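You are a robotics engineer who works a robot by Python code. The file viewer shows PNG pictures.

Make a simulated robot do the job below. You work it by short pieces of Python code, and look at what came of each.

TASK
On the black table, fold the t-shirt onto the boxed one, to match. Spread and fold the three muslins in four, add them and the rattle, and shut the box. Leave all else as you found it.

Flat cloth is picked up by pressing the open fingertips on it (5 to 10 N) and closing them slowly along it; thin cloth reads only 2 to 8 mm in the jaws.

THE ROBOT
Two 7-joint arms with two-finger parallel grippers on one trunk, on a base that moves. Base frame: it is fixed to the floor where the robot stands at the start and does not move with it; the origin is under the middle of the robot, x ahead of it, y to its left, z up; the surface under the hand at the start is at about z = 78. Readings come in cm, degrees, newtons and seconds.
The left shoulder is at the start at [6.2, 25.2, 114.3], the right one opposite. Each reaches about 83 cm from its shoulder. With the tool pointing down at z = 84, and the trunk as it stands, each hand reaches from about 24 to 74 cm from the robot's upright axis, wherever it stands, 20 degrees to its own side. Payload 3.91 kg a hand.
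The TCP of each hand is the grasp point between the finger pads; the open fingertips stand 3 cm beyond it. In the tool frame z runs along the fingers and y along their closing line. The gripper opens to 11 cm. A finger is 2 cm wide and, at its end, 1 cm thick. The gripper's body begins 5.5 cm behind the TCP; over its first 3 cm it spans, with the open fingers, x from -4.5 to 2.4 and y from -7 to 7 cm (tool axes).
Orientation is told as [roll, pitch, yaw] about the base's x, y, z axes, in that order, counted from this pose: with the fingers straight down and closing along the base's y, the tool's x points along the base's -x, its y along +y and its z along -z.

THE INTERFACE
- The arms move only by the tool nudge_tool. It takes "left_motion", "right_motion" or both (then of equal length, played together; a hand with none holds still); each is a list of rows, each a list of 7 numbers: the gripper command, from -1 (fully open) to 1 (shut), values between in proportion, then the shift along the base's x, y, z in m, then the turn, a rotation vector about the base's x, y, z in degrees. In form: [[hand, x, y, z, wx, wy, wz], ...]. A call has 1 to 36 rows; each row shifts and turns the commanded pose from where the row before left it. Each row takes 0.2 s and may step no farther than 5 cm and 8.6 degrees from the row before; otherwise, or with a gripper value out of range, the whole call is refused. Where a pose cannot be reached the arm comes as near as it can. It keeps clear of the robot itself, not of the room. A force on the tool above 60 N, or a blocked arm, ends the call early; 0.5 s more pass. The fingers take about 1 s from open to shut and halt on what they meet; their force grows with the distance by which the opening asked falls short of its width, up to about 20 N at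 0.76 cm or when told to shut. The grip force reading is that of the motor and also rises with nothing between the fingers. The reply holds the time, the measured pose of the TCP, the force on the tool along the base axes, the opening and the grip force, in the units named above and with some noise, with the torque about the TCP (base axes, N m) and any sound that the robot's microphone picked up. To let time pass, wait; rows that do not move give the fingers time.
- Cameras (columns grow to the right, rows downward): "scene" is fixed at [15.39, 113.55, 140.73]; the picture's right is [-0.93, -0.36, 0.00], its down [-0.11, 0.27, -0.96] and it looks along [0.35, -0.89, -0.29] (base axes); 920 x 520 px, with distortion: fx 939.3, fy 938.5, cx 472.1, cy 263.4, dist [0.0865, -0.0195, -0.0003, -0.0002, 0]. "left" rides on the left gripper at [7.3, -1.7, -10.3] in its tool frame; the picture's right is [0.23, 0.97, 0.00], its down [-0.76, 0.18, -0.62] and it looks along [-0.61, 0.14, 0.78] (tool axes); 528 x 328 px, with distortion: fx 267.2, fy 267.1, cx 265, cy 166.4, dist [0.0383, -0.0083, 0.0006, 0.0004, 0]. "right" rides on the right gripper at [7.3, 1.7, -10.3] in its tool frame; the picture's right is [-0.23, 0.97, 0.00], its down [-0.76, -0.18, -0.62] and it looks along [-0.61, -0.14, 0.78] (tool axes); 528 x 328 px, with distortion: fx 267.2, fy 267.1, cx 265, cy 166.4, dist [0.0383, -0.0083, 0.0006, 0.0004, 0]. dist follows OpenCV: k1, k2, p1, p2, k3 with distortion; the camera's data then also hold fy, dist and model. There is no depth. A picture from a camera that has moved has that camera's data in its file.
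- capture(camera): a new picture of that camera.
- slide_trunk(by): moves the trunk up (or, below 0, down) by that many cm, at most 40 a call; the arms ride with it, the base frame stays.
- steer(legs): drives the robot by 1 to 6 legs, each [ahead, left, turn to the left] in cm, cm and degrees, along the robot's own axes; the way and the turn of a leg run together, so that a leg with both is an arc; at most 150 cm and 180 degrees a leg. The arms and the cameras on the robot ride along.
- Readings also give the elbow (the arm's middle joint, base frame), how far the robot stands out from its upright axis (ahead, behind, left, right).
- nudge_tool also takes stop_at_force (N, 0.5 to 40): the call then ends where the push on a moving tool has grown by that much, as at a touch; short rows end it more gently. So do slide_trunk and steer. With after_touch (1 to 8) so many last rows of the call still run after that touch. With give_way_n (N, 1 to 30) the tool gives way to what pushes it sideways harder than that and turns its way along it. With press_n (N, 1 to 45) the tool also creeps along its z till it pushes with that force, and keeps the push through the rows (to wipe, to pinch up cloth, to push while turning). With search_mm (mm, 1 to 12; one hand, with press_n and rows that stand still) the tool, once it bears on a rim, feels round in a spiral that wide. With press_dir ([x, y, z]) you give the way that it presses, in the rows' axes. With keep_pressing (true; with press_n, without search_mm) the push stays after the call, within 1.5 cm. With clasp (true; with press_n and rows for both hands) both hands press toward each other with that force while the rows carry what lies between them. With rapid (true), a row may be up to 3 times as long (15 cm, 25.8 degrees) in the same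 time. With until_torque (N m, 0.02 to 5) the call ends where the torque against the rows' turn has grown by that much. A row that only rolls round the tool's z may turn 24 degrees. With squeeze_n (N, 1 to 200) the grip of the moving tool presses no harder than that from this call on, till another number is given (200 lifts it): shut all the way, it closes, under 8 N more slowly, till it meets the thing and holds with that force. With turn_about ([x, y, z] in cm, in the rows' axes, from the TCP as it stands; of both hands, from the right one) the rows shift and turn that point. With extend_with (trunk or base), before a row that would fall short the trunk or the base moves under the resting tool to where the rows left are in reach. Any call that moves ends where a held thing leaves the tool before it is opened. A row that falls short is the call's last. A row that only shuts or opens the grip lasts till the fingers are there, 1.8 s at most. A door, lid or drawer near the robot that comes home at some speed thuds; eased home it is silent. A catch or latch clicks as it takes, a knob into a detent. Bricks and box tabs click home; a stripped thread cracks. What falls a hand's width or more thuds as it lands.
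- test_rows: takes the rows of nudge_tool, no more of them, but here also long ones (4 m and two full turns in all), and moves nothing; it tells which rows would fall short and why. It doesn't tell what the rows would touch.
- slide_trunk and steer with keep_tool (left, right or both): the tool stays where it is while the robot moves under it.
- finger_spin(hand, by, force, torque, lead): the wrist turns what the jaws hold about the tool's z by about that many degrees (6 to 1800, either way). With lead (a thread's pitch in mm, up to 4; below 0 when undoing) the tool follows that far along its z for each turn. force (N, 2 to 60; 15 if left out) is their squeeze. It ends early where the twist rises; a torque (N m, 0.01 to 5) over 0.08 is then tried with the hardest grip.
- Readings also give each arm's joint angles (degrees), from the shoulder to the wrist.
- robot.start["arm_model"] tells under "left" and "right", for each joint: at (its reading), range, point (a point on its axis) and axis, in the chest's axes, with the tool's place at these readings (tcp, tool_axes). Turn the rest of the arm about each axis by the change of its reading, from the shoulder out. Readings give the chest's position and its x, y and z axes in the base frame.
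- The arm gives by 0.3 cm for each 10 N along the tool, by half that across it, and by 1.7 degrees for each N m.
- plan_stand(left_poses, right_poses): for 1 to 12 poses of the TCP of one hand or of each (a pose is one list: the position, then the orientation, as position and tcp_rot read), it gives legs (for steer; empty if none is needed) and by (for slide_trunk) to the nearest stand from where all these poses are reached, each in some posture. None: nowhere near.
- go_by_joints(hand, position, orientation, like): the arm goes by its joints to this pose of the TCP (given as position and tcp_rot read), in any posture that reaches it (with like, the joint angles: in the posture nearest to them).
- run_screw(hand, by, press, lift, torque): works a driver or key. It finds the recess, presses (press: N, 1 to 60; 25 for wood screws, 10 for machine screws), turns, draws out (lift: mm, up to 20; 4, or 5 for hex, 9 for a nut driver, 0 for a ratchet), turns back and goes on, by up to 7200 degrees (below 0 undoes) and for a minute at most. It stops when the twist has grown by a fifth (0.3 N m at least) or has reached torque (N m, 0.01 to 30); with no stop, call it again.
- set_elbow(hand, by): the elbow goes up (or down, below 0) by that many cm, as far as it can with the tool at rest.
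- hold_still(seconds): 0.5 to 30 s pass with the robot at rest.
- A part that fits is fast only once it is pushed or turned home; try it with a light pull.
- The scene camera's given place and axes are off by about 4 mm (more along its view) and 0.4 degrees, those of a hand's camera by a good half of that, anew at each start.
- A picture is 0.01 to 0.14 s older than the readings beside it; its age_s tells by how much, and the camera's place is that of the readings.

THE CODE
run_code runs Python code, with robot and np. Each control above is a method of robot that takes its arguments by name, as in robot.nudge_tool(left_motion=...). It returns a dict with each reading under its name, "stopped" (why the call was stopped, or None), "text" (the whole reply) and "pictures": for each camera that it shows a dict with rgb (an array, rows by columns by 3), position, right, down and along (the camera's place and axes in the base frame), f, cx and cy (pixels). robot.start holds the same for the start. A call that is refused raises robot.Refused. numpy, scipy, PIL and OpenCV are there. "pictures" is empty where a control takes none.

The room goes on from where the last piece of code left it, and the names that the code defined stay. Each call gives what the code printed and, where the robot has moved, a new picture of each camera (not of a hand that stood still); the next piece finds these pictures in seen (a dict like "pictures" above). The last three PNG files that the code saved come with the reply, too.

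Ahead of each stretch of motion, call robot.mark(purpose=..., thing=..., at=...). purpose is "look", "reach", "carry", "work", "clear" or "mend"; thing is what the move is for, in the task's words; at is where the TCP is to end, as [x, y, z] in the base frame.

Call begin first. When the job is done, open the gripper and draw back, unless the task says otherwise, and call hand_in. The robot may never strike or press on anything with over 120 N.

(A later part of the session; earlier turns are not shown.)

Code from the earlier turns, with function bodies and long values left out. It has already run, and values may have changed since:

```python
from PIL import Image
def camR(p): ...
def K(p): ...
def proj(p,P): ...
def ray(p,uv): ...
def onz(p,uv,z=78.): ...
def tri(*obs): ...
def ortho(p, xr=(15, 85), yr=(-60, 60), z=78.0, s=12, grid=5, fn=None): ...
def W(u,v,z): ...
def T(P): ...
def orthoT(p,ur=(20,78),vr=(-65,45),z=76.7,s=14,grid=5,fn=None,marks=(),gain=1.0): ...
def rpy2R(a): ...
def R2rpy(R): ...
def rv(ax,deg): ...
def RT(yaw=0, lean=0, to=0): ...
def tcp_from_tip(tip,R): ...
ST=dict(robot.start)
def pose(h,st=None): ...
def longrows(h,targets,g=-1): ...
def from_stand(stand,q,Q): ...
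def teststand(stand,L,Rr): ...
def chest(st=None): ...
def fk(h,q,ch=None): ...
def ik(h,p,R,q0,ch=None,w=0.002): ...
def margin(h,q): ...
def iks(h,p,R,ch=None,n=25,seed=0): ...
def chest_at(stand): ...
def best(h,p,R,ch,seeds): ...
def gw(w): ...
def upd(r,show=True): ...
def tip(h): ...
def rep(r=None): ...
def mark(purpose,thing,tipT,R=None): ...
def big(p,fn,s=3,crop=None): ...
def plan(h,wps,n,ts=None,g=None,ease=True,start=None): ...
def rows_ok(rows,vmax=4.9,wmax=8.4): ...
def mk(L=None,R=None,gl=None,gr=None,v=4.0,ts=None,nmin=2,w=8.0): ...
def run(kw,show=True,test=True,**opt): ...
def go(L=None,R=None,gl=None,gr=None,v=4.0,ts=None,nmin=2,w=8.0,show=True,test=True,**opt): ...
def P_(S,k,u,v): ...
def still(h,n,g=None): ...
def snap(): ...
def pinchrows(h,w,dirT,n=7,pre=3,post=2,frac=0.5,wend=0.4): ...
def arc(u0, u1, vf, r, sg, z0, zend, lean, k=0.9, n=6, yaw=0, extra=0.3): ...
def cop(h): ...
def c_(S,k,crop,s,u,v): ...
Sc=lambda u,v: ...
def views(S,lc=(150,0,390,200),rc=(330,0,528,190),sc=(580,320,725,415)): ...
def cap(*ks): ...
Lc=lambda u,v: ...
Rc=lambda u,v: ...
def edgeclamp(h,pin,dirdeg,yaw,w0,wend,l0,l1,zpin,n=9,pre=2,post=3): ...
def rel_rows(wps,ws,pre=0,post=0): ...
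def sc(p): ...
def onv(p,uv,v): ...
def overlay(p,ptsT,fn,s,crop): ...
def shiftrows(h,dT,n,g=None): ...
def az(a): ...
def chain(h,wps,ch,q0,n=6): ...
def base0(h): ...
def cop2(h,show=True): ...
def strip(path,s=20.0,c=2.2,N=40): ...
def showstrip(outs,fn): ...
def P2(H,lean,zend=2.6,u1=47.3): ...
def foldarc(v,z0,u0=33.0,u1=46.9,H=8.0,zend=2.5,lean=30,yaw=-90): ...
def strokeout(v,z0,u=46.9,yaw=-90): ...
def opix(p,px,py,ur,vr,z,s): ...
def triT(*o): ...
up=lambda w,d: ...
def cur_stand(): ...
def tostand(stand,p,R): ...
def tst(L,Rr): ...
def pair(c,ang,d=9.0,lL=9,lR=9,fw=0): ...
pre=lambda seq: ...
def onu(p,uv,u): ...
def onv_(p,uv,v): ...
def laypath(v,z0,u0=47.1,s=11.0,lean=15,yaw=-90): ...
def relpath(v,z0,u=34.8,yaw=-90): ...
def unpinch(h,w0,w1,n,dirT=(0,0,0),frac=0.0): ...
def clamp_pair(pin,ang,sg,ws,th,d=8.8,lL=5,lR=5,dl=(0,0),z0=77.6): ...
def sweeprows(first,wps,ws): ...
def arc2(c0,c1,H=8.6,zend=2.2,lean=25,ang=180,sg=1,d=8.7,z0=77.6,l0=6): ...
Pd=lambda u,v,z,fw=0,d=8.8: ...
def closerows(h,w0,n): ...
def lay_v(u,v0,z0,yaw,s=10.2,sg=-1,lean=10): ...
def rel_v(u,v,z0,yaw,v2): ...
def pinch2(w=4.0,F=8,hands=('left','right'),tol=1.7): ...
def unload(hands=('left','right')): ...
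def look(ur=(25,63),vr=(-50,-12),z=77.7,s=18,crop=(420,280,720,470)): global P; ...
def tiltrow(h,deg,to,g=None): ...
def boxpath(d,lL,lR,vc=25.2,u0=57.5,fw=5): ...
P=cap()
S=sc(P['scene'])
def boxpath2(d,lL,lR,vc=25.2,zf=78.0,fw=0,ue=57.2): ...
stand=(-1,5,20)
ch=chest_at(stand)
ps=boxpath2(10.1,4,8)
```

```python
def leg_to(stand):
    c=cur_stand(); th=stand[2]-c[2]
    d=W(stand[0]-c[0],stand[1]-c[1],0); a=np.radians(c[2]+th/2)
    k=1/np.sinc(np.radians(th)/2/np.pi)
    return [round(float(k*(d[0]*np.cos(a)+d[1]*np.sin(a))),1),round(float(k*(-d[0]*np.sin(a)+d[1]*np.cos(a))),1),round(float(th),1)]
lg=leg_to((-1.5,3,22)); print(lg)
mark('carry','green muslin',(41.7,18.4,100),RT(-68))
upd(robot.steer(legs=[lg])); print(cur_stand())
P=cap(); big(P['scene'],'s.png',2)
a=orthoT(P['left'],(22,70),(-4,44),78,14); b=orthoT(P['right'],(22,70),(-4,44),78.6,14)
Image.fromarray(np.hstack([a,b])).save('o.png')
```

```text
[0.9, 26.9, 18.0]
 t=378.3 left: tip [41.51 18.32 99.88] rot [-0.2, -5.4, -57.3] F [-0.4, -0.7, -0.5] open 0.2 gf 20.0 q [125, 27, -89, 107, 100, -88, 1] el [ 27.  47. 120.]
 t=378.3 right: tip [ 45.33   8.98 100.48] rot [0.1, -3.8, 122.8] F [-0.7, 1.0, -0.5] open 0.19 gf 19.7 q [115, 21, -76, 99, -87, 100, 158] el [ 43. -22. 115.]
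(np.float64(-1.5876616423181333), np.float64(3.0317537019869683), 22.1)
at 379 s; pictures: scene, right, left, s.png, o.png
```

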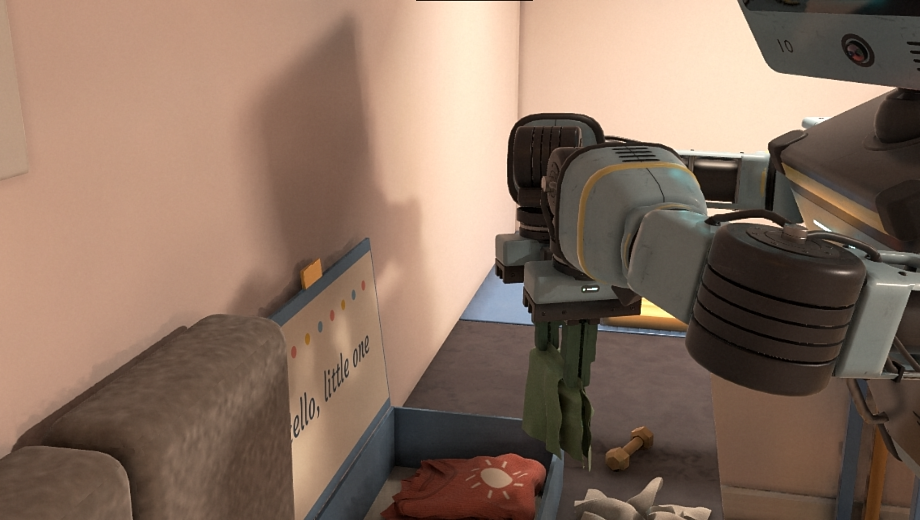

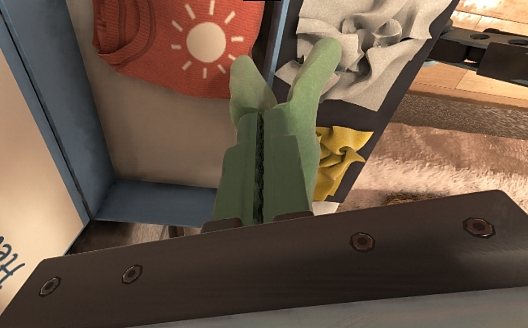

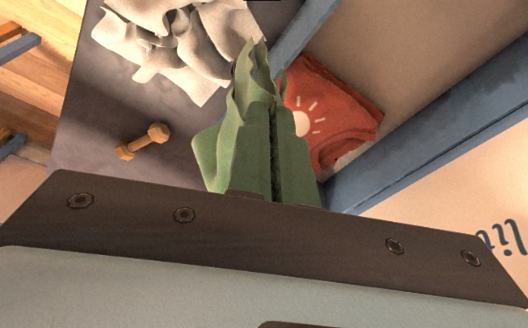

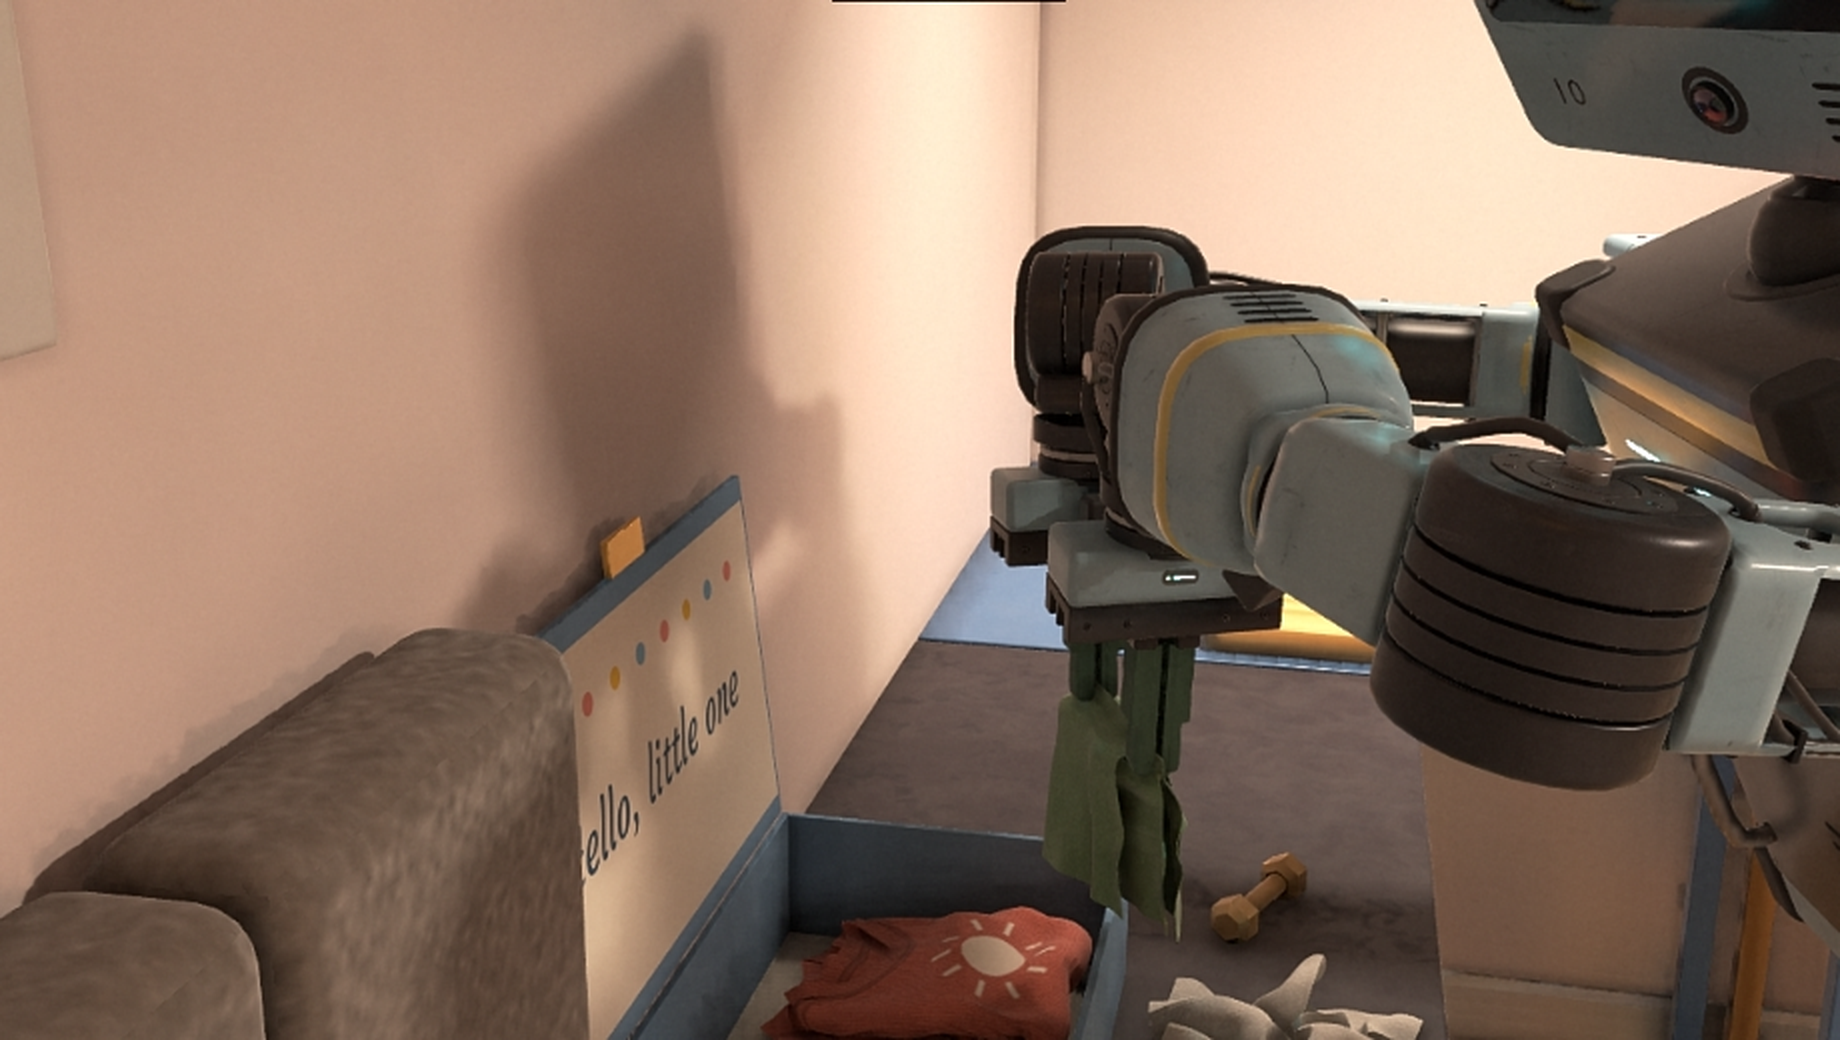

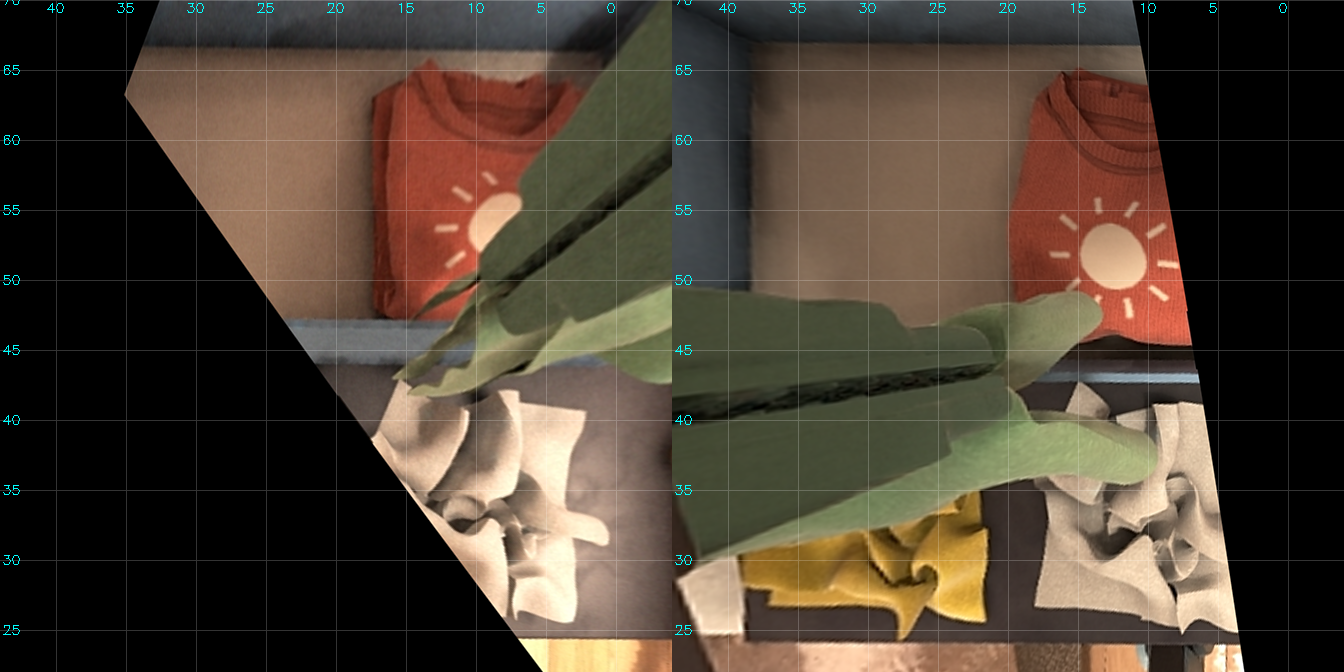

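```python
def boxlay(d,zf=78.0,vc=25.0,ue=57.0,lL=4,lR=7):
    ps=[pair((39.8,vc-3,98),97,d,lL,5,0)]
    ps+=[pair((u,vc,z),90,d,lL,lR,f) for u,z,f in [(41.3,94.8,0),(46.3,91,-1),(50.5,max(86.4,zf+6),-3),(54,zf+4.2,-5),(ue,zf+2.0,-6)]]
    return [p[0] for p in ps],[p[1] for p in ps]
L,Rr=boxlay(10.1)
mark('carry','green muslin',L[-1][0],L[-1][1])
go(L=L,R=Rr,v=2.8)
def lookbox(z=79):
    global P
    P=cap(); big(P['scene'],'s.png',4,(330,300,680,520))
    a=orthoT(P['left'],(38,70),(10,42),z,21); b=orthoT(P['right'],(38,70),(10,42),z+.6,21)
    Image.fromarray(np.hstack([a,b])).save('o.png')
lookbox()
```

```text
> left joints allow a turn about the tool's z of: [100.0, -240.0]
  > right joints allow a turn about the tool's z of: [30.0, -310.0]
 t=384.4 left: tip [57.06 29.87 79.99] rot [-5.6, -3.9, -79.6] F [-0.7, -0.9, 0.1] open 0.2 gf 19.8 q [105, 12, -94, 46, 92, -82, -69] el [ 30.  40. 108.]
 t=384.4 right: tip [57.11 19.86 80.65] rot [5.9, -7.1, 99.3] F [-0.7, 0.4, -0.6] open 0.19 gf 19.8 q [112, -12, -123, 31, -54, 69, 139] el [ 39.  -4. 111.]
at 384 s; pictures: scene, right, left, s.png, o.png
```

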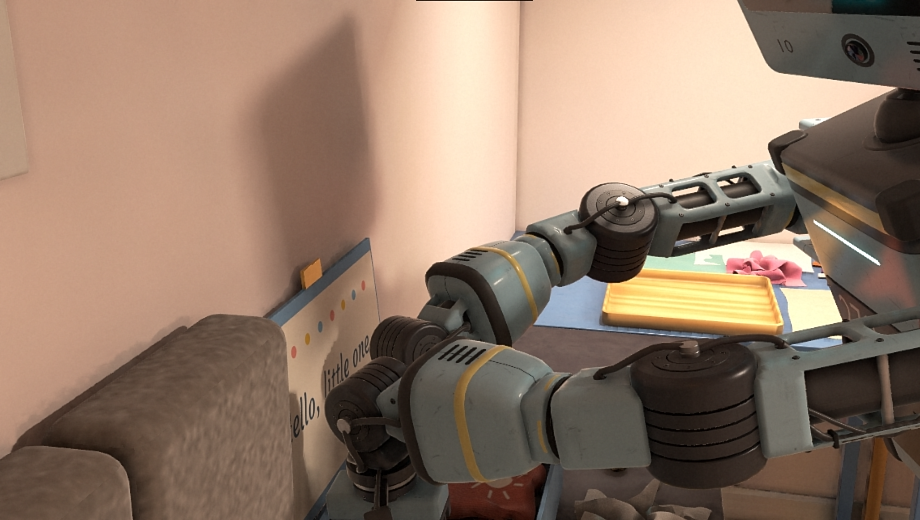

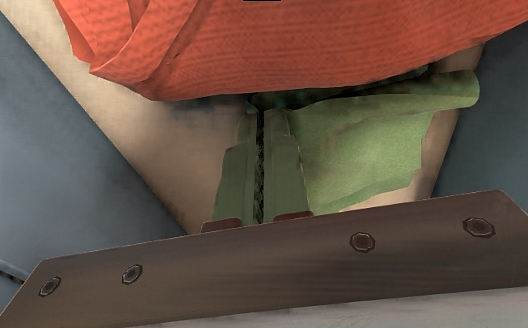

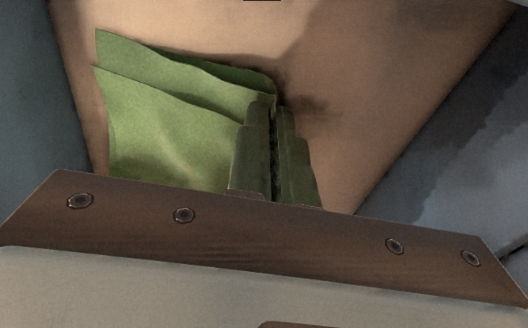

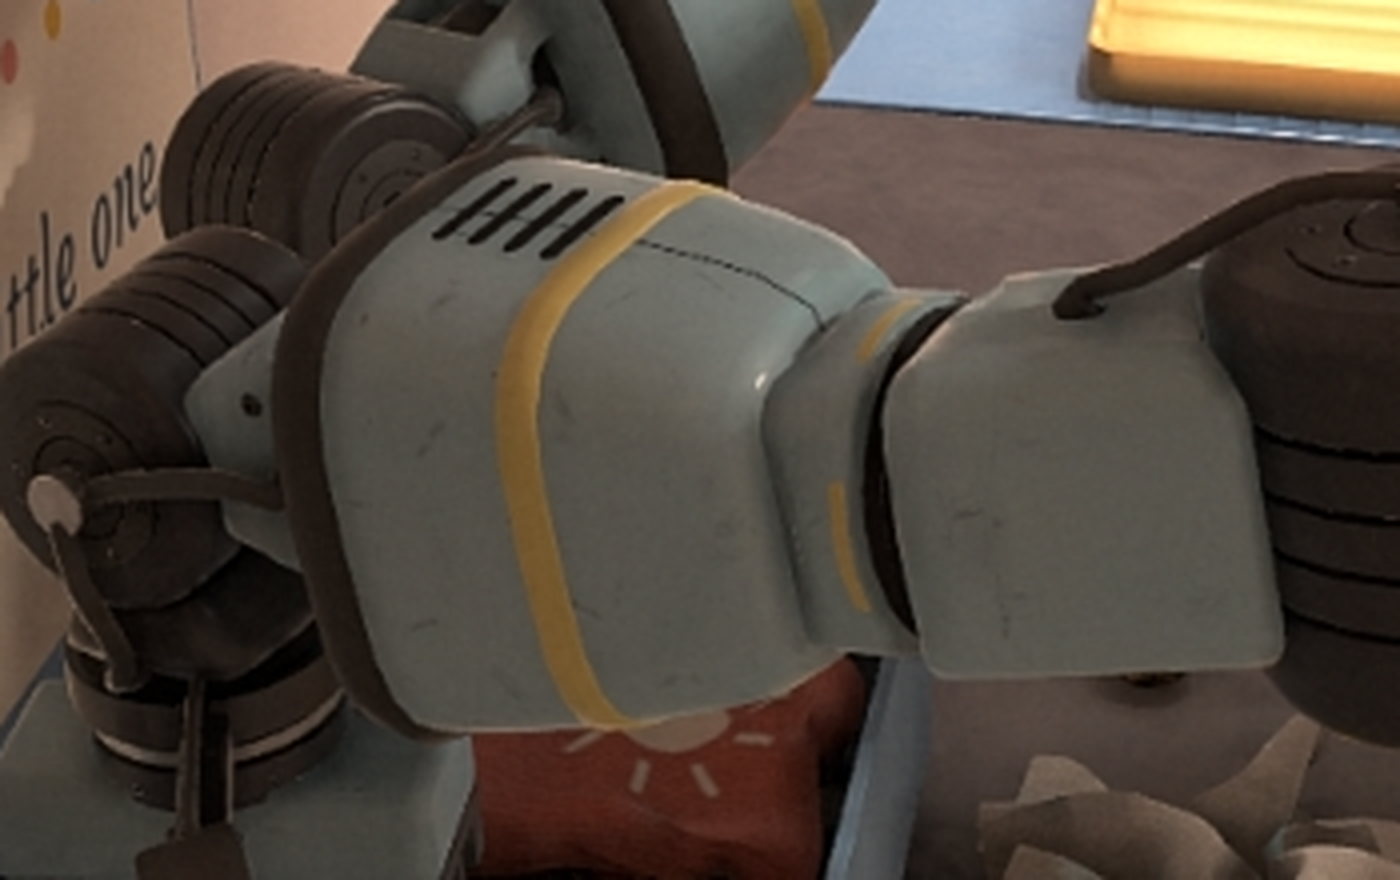

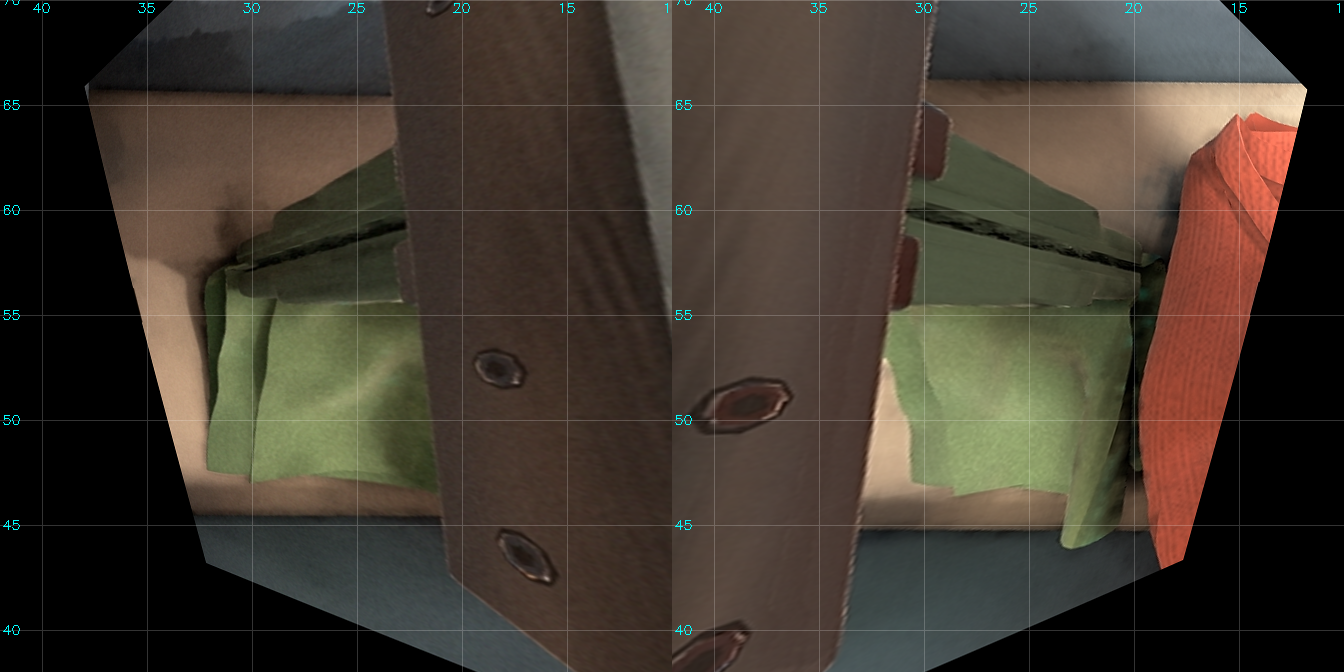

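```python
ps=[pair((u,25,z),90,10.1,4,7,f) for u,z,f in [(57.6,79.6,-5),(58.2,79.9,-3),(58.0,82.5,0),(56,87,0)]]
mark('clear','green muslin',ps[-1][0][0],ps[-1][0][1])
g=[(0,0.3),(0.35,3.6),(1,3.6)]
go(L=[p[0] for p in ps],R=[p[1] for p in ps],gl=g,gr=g,ts=[0.2,0.42,0.68,1],nmin=10,v=3)
lookbox()
a,b=pair((33.2,5.4,78),180,12.7,0,0); a1,b1=pair((36,8,92),150,13,2,2)
for stand in [cur_stand(),(-5,2,16),(-8,0,10),(-8,-4,10),(-6,-6,4),(-10,0,4)]:
    print(np.round(stand,1),tst([tostand(stand,*a1),tostand(stand,*a)],[tostand(stand,*b1),tostand(stand,*b)])[:250].replace('\n',' | '))
```

```text
> left joints allow a turn about the tool's z of: [110.0, -230.0]
  > right joints allow a turn about the tool's z of: [20.0, -330.0]
 t=386.9 left: tip [55.98 30.08 87.03] rot [-0.4, -3.9, -79.8] F [-0.4, -0.5, 0.0] open 3.6 gf 0.1 q [112, 22, -93, 65, 92, -82, -59] el [ 28.  45. 112.]
 t=386.9 right: tip [55.99 19.88 87.64] rot [0.3, -7.1, 100.0] F [-0.4, 0.2, -0.8] open 3.6 gf 0.1 q [125, -5, -120, 54, -60, 65, 153] el [ 41.  -8. 118.]
[-1.6  3.  22.1] every row is in reach
[-5  2 16] every row is in reach
[-8  0 10] every row is in reach
[-8 -4 10] every row is in reach
[-6 -6  4] every row is in reach
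[-10   0   4] every row is in reach
at 387 s; pictures: scene, right, left, s.png, o.png
```

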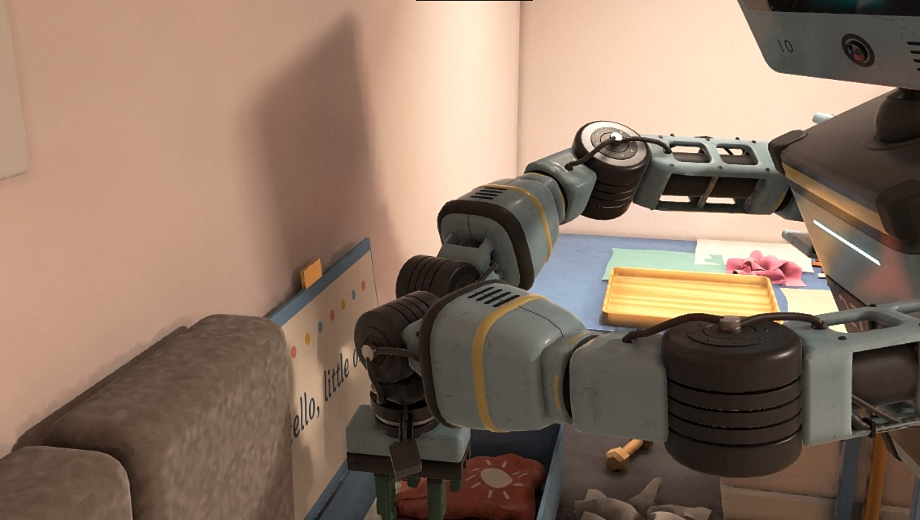

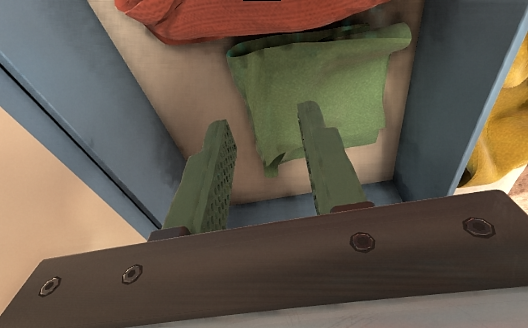

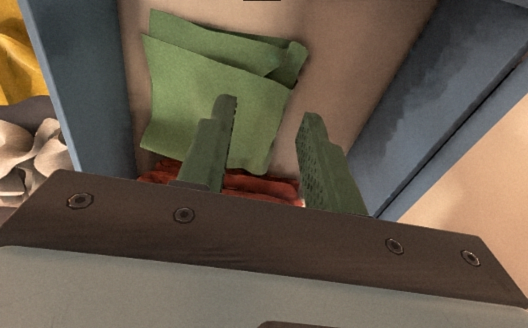

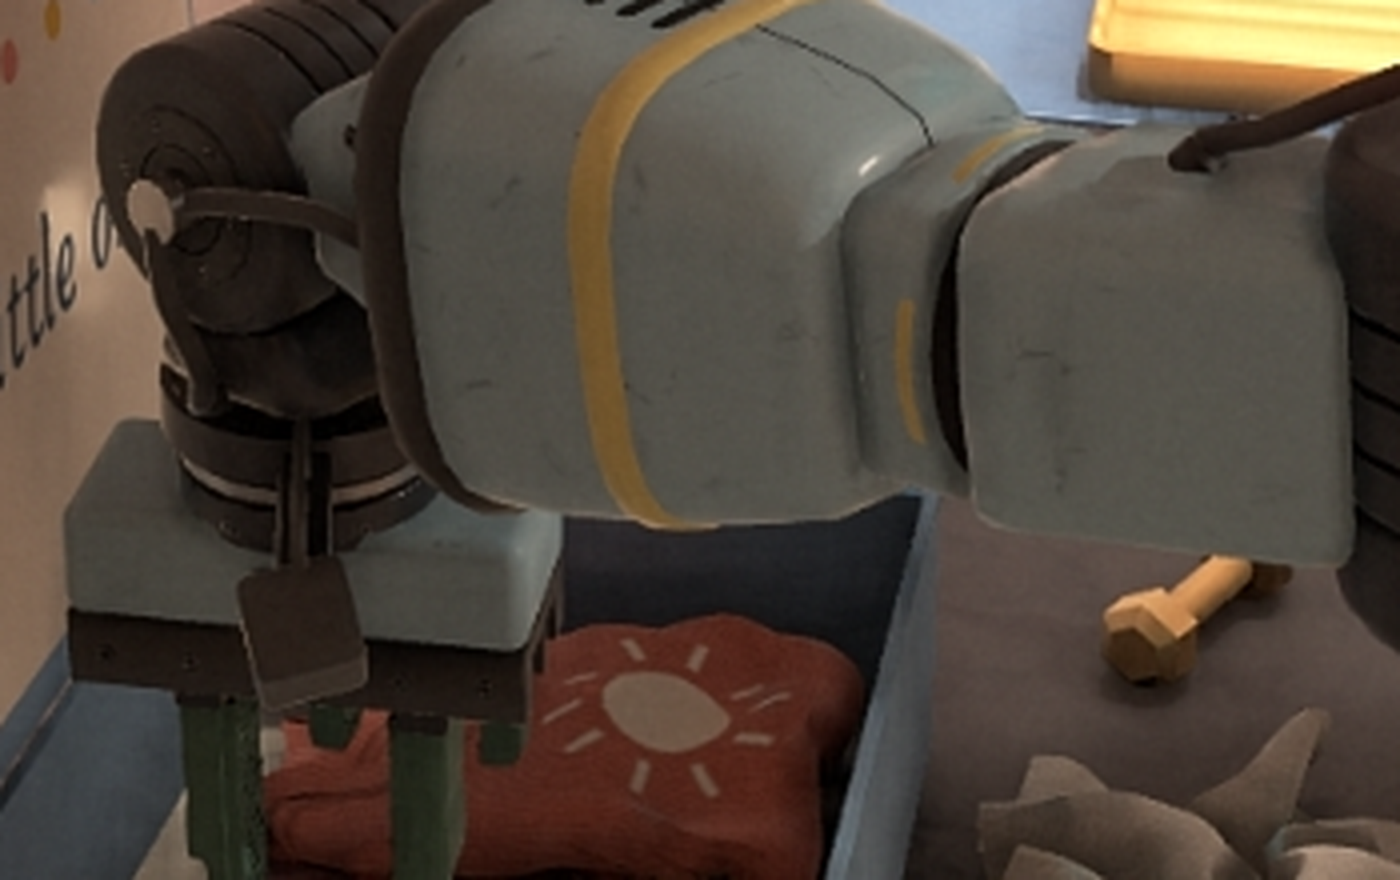

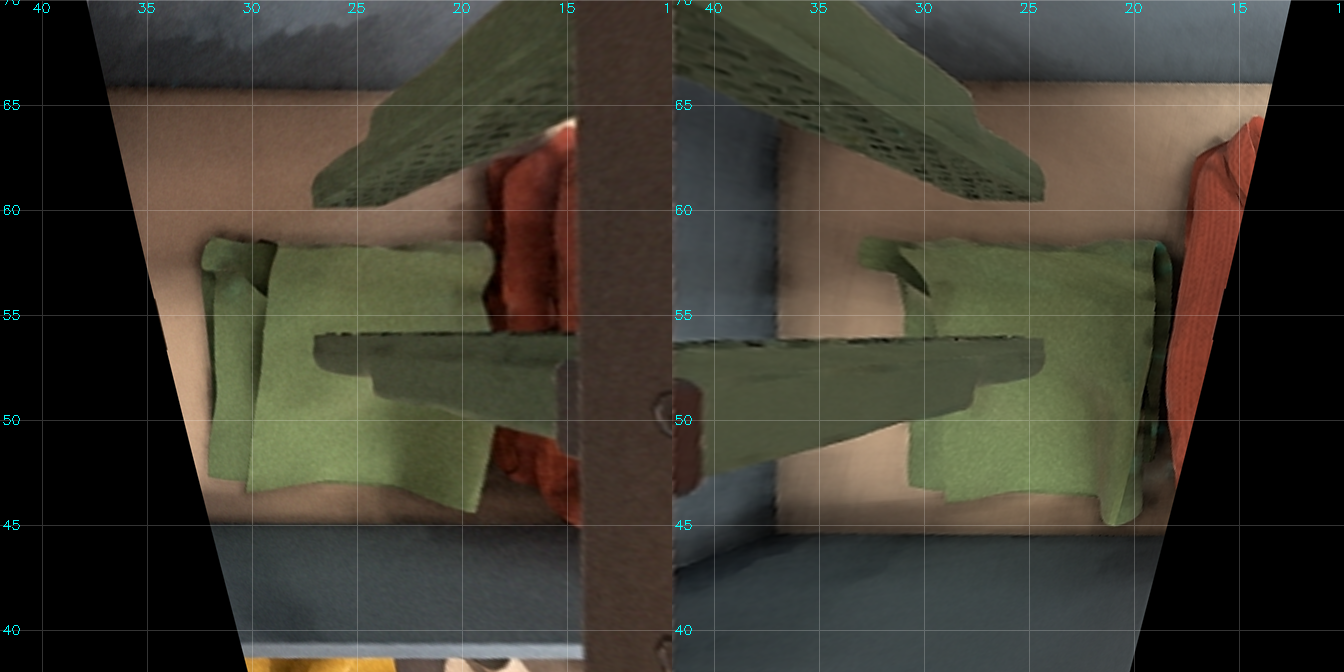

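```python
big(P['left'],'l.png',6,(110,0,350,200)); big(P['right'],'r.png',6,(200,0,440,200))
print(triT((P['left'],(303,47)),(P['right'],(272,177))))
print(triT((P['left'],(142,35)),(P['right'],(377,142))))
print(triT((P['left'],(141,146)),(P['right'],(410,27))))
print(triT((P['left'],(266,173)),(P['right'],(229,55))))
PG=P
```

```text
(array([57.91, 32.51, 80.16]), array([0.07, 0.07]))
(array([46.84, 30.47, 79.83]), array([0.09, 0.09]))
(array([45.63, 19.98, 79.74]), array([0.38, 0.38]))
(array([58.43, 19.05, 79.11]), array([0.08, 0.08]))
at 387 s; pictures: l.png, r.png
```

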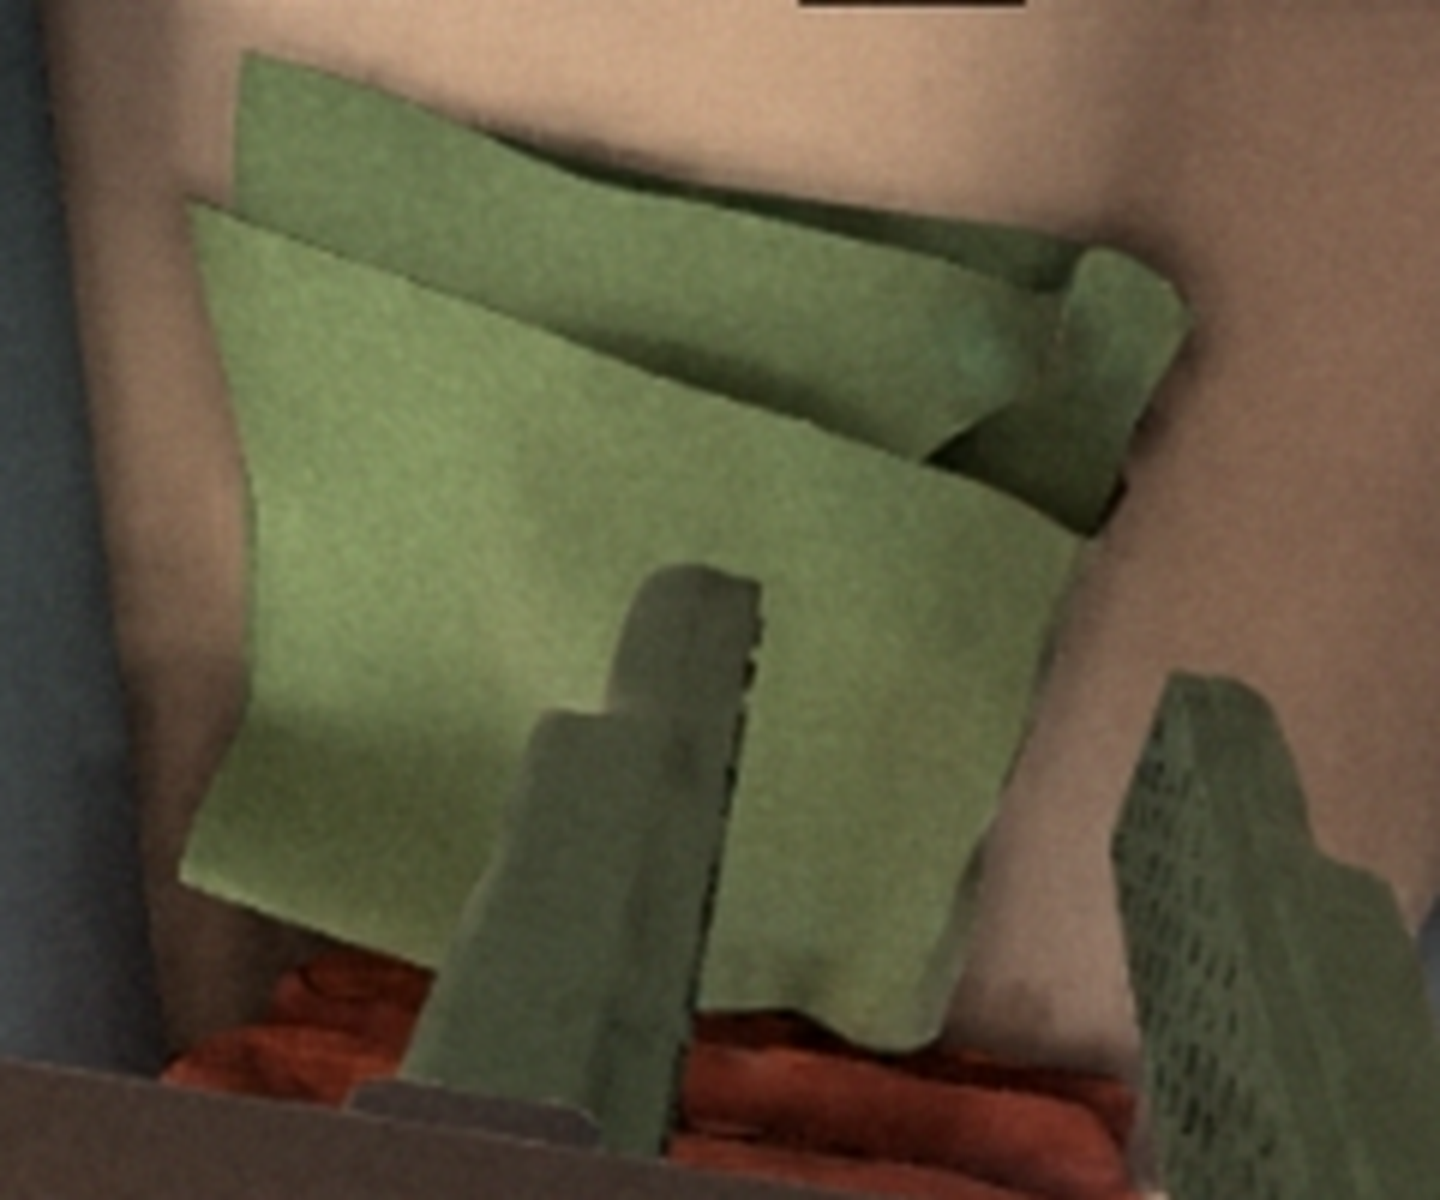

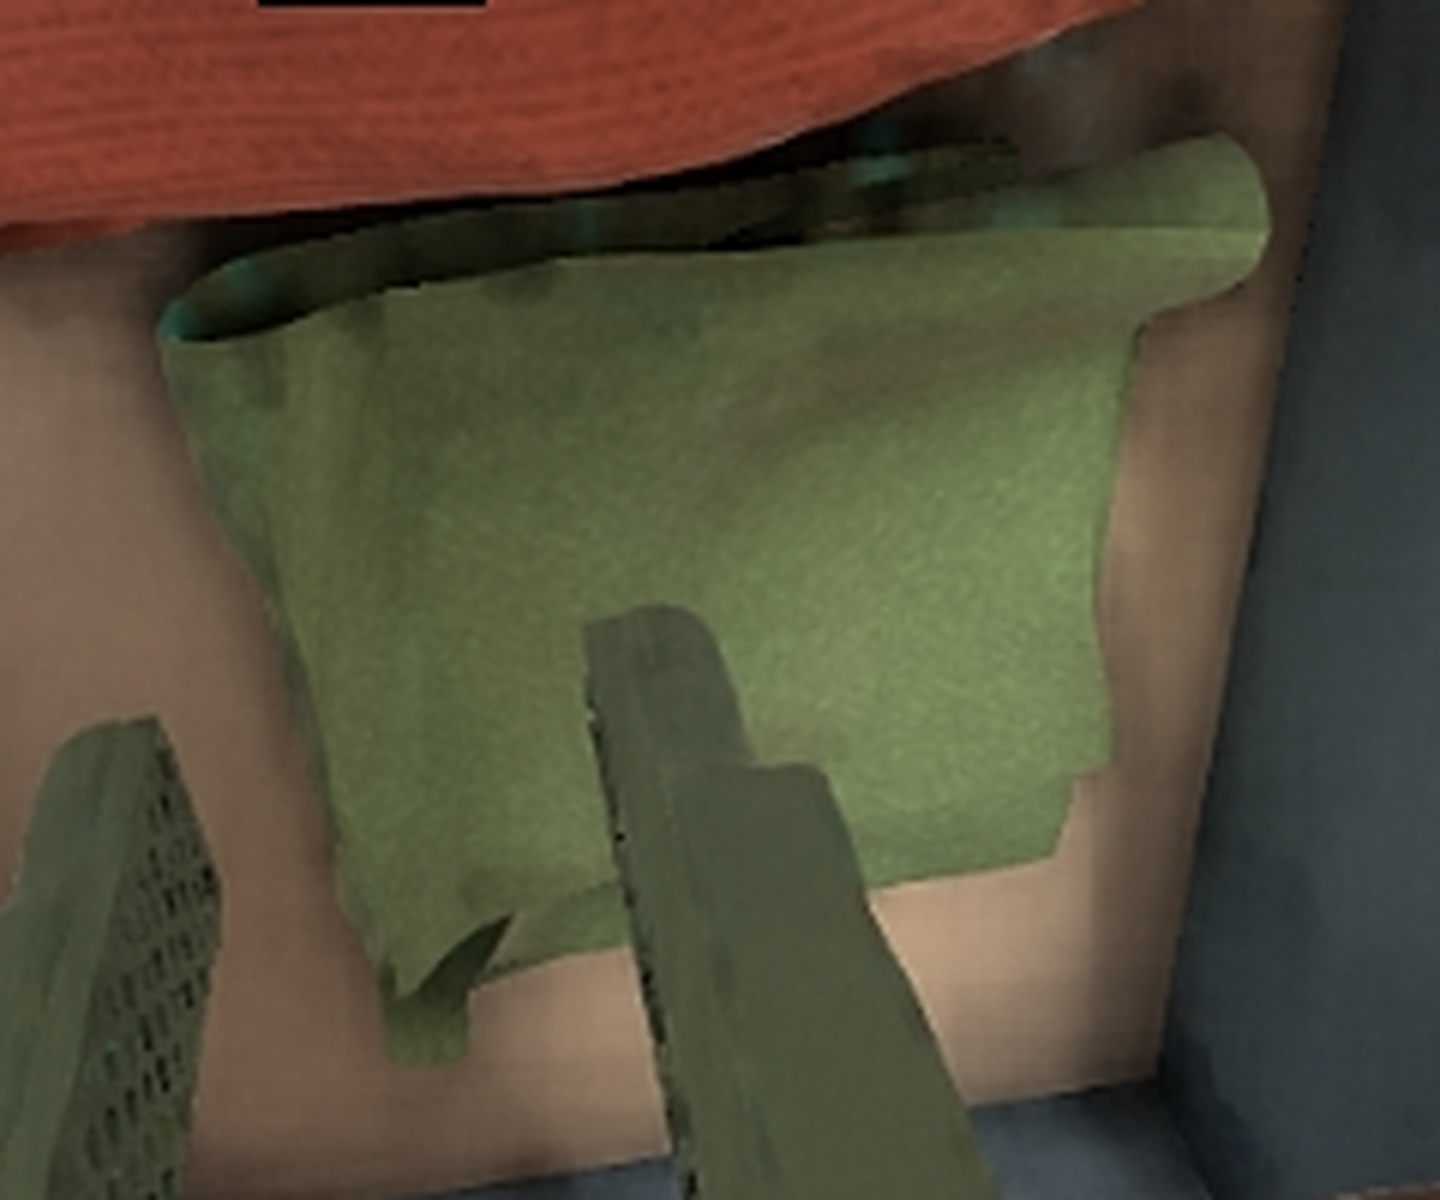

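```python
ps=[pair((51,22.5,90.5),100,11,4,5),pair((39,11,90.5),148,13,2,2),pair((33.2,5.4,84.5),180,13,0,0)]
mark('reach','beige muslin',ps[-1][0][0],ps[-1][0][1])
go(L=[p[0] for p in ps],R=[p[1] for p in ps],gl=4,gr=4,v=4)
def look2(ur,vr,z=78,s=24):
    global P
    P=cap()
    a=orthoT(P['left'],ur,vr,z,s,grid=2); b=orthoT(P['right'],ur,vr,z+0.6,s,grid=2)
    Image.fromarray(np.hstack([a,b])).save('o.png'); big(P['left'],'l.png',3); big(P['right'],'r.png',3)
look2((21,47),(-4,20),s=30)
```

```text
> left joints allow a turn about the tool's z of: [280.0, -80.0]
  > right joints allow a turn about the tool's z of: [70.0, -270.0]
 t=390.3 left: tip [26.73  5.4  84.45] rot [0.2, -0.1, 9.8] F [-0.5, -0.3, -0.2] open 4.0 gf 0.0 q [108, 5, -100, 121, 78, -85, 105] el [ 32.  36. 110.]
 t=390.3 right: tip [39.62  5.43 84.98] rot [-0.2, 0.2, -170.0] F [-0.4, 0.1, -0.5] open 4.0 gf 0.1 q [133, 17, -123, 114, -85, 58, 103] el [ 42. -21. 123.]
at 390 s; pictures: scene, right, left, o.png, l.png, r.png
```

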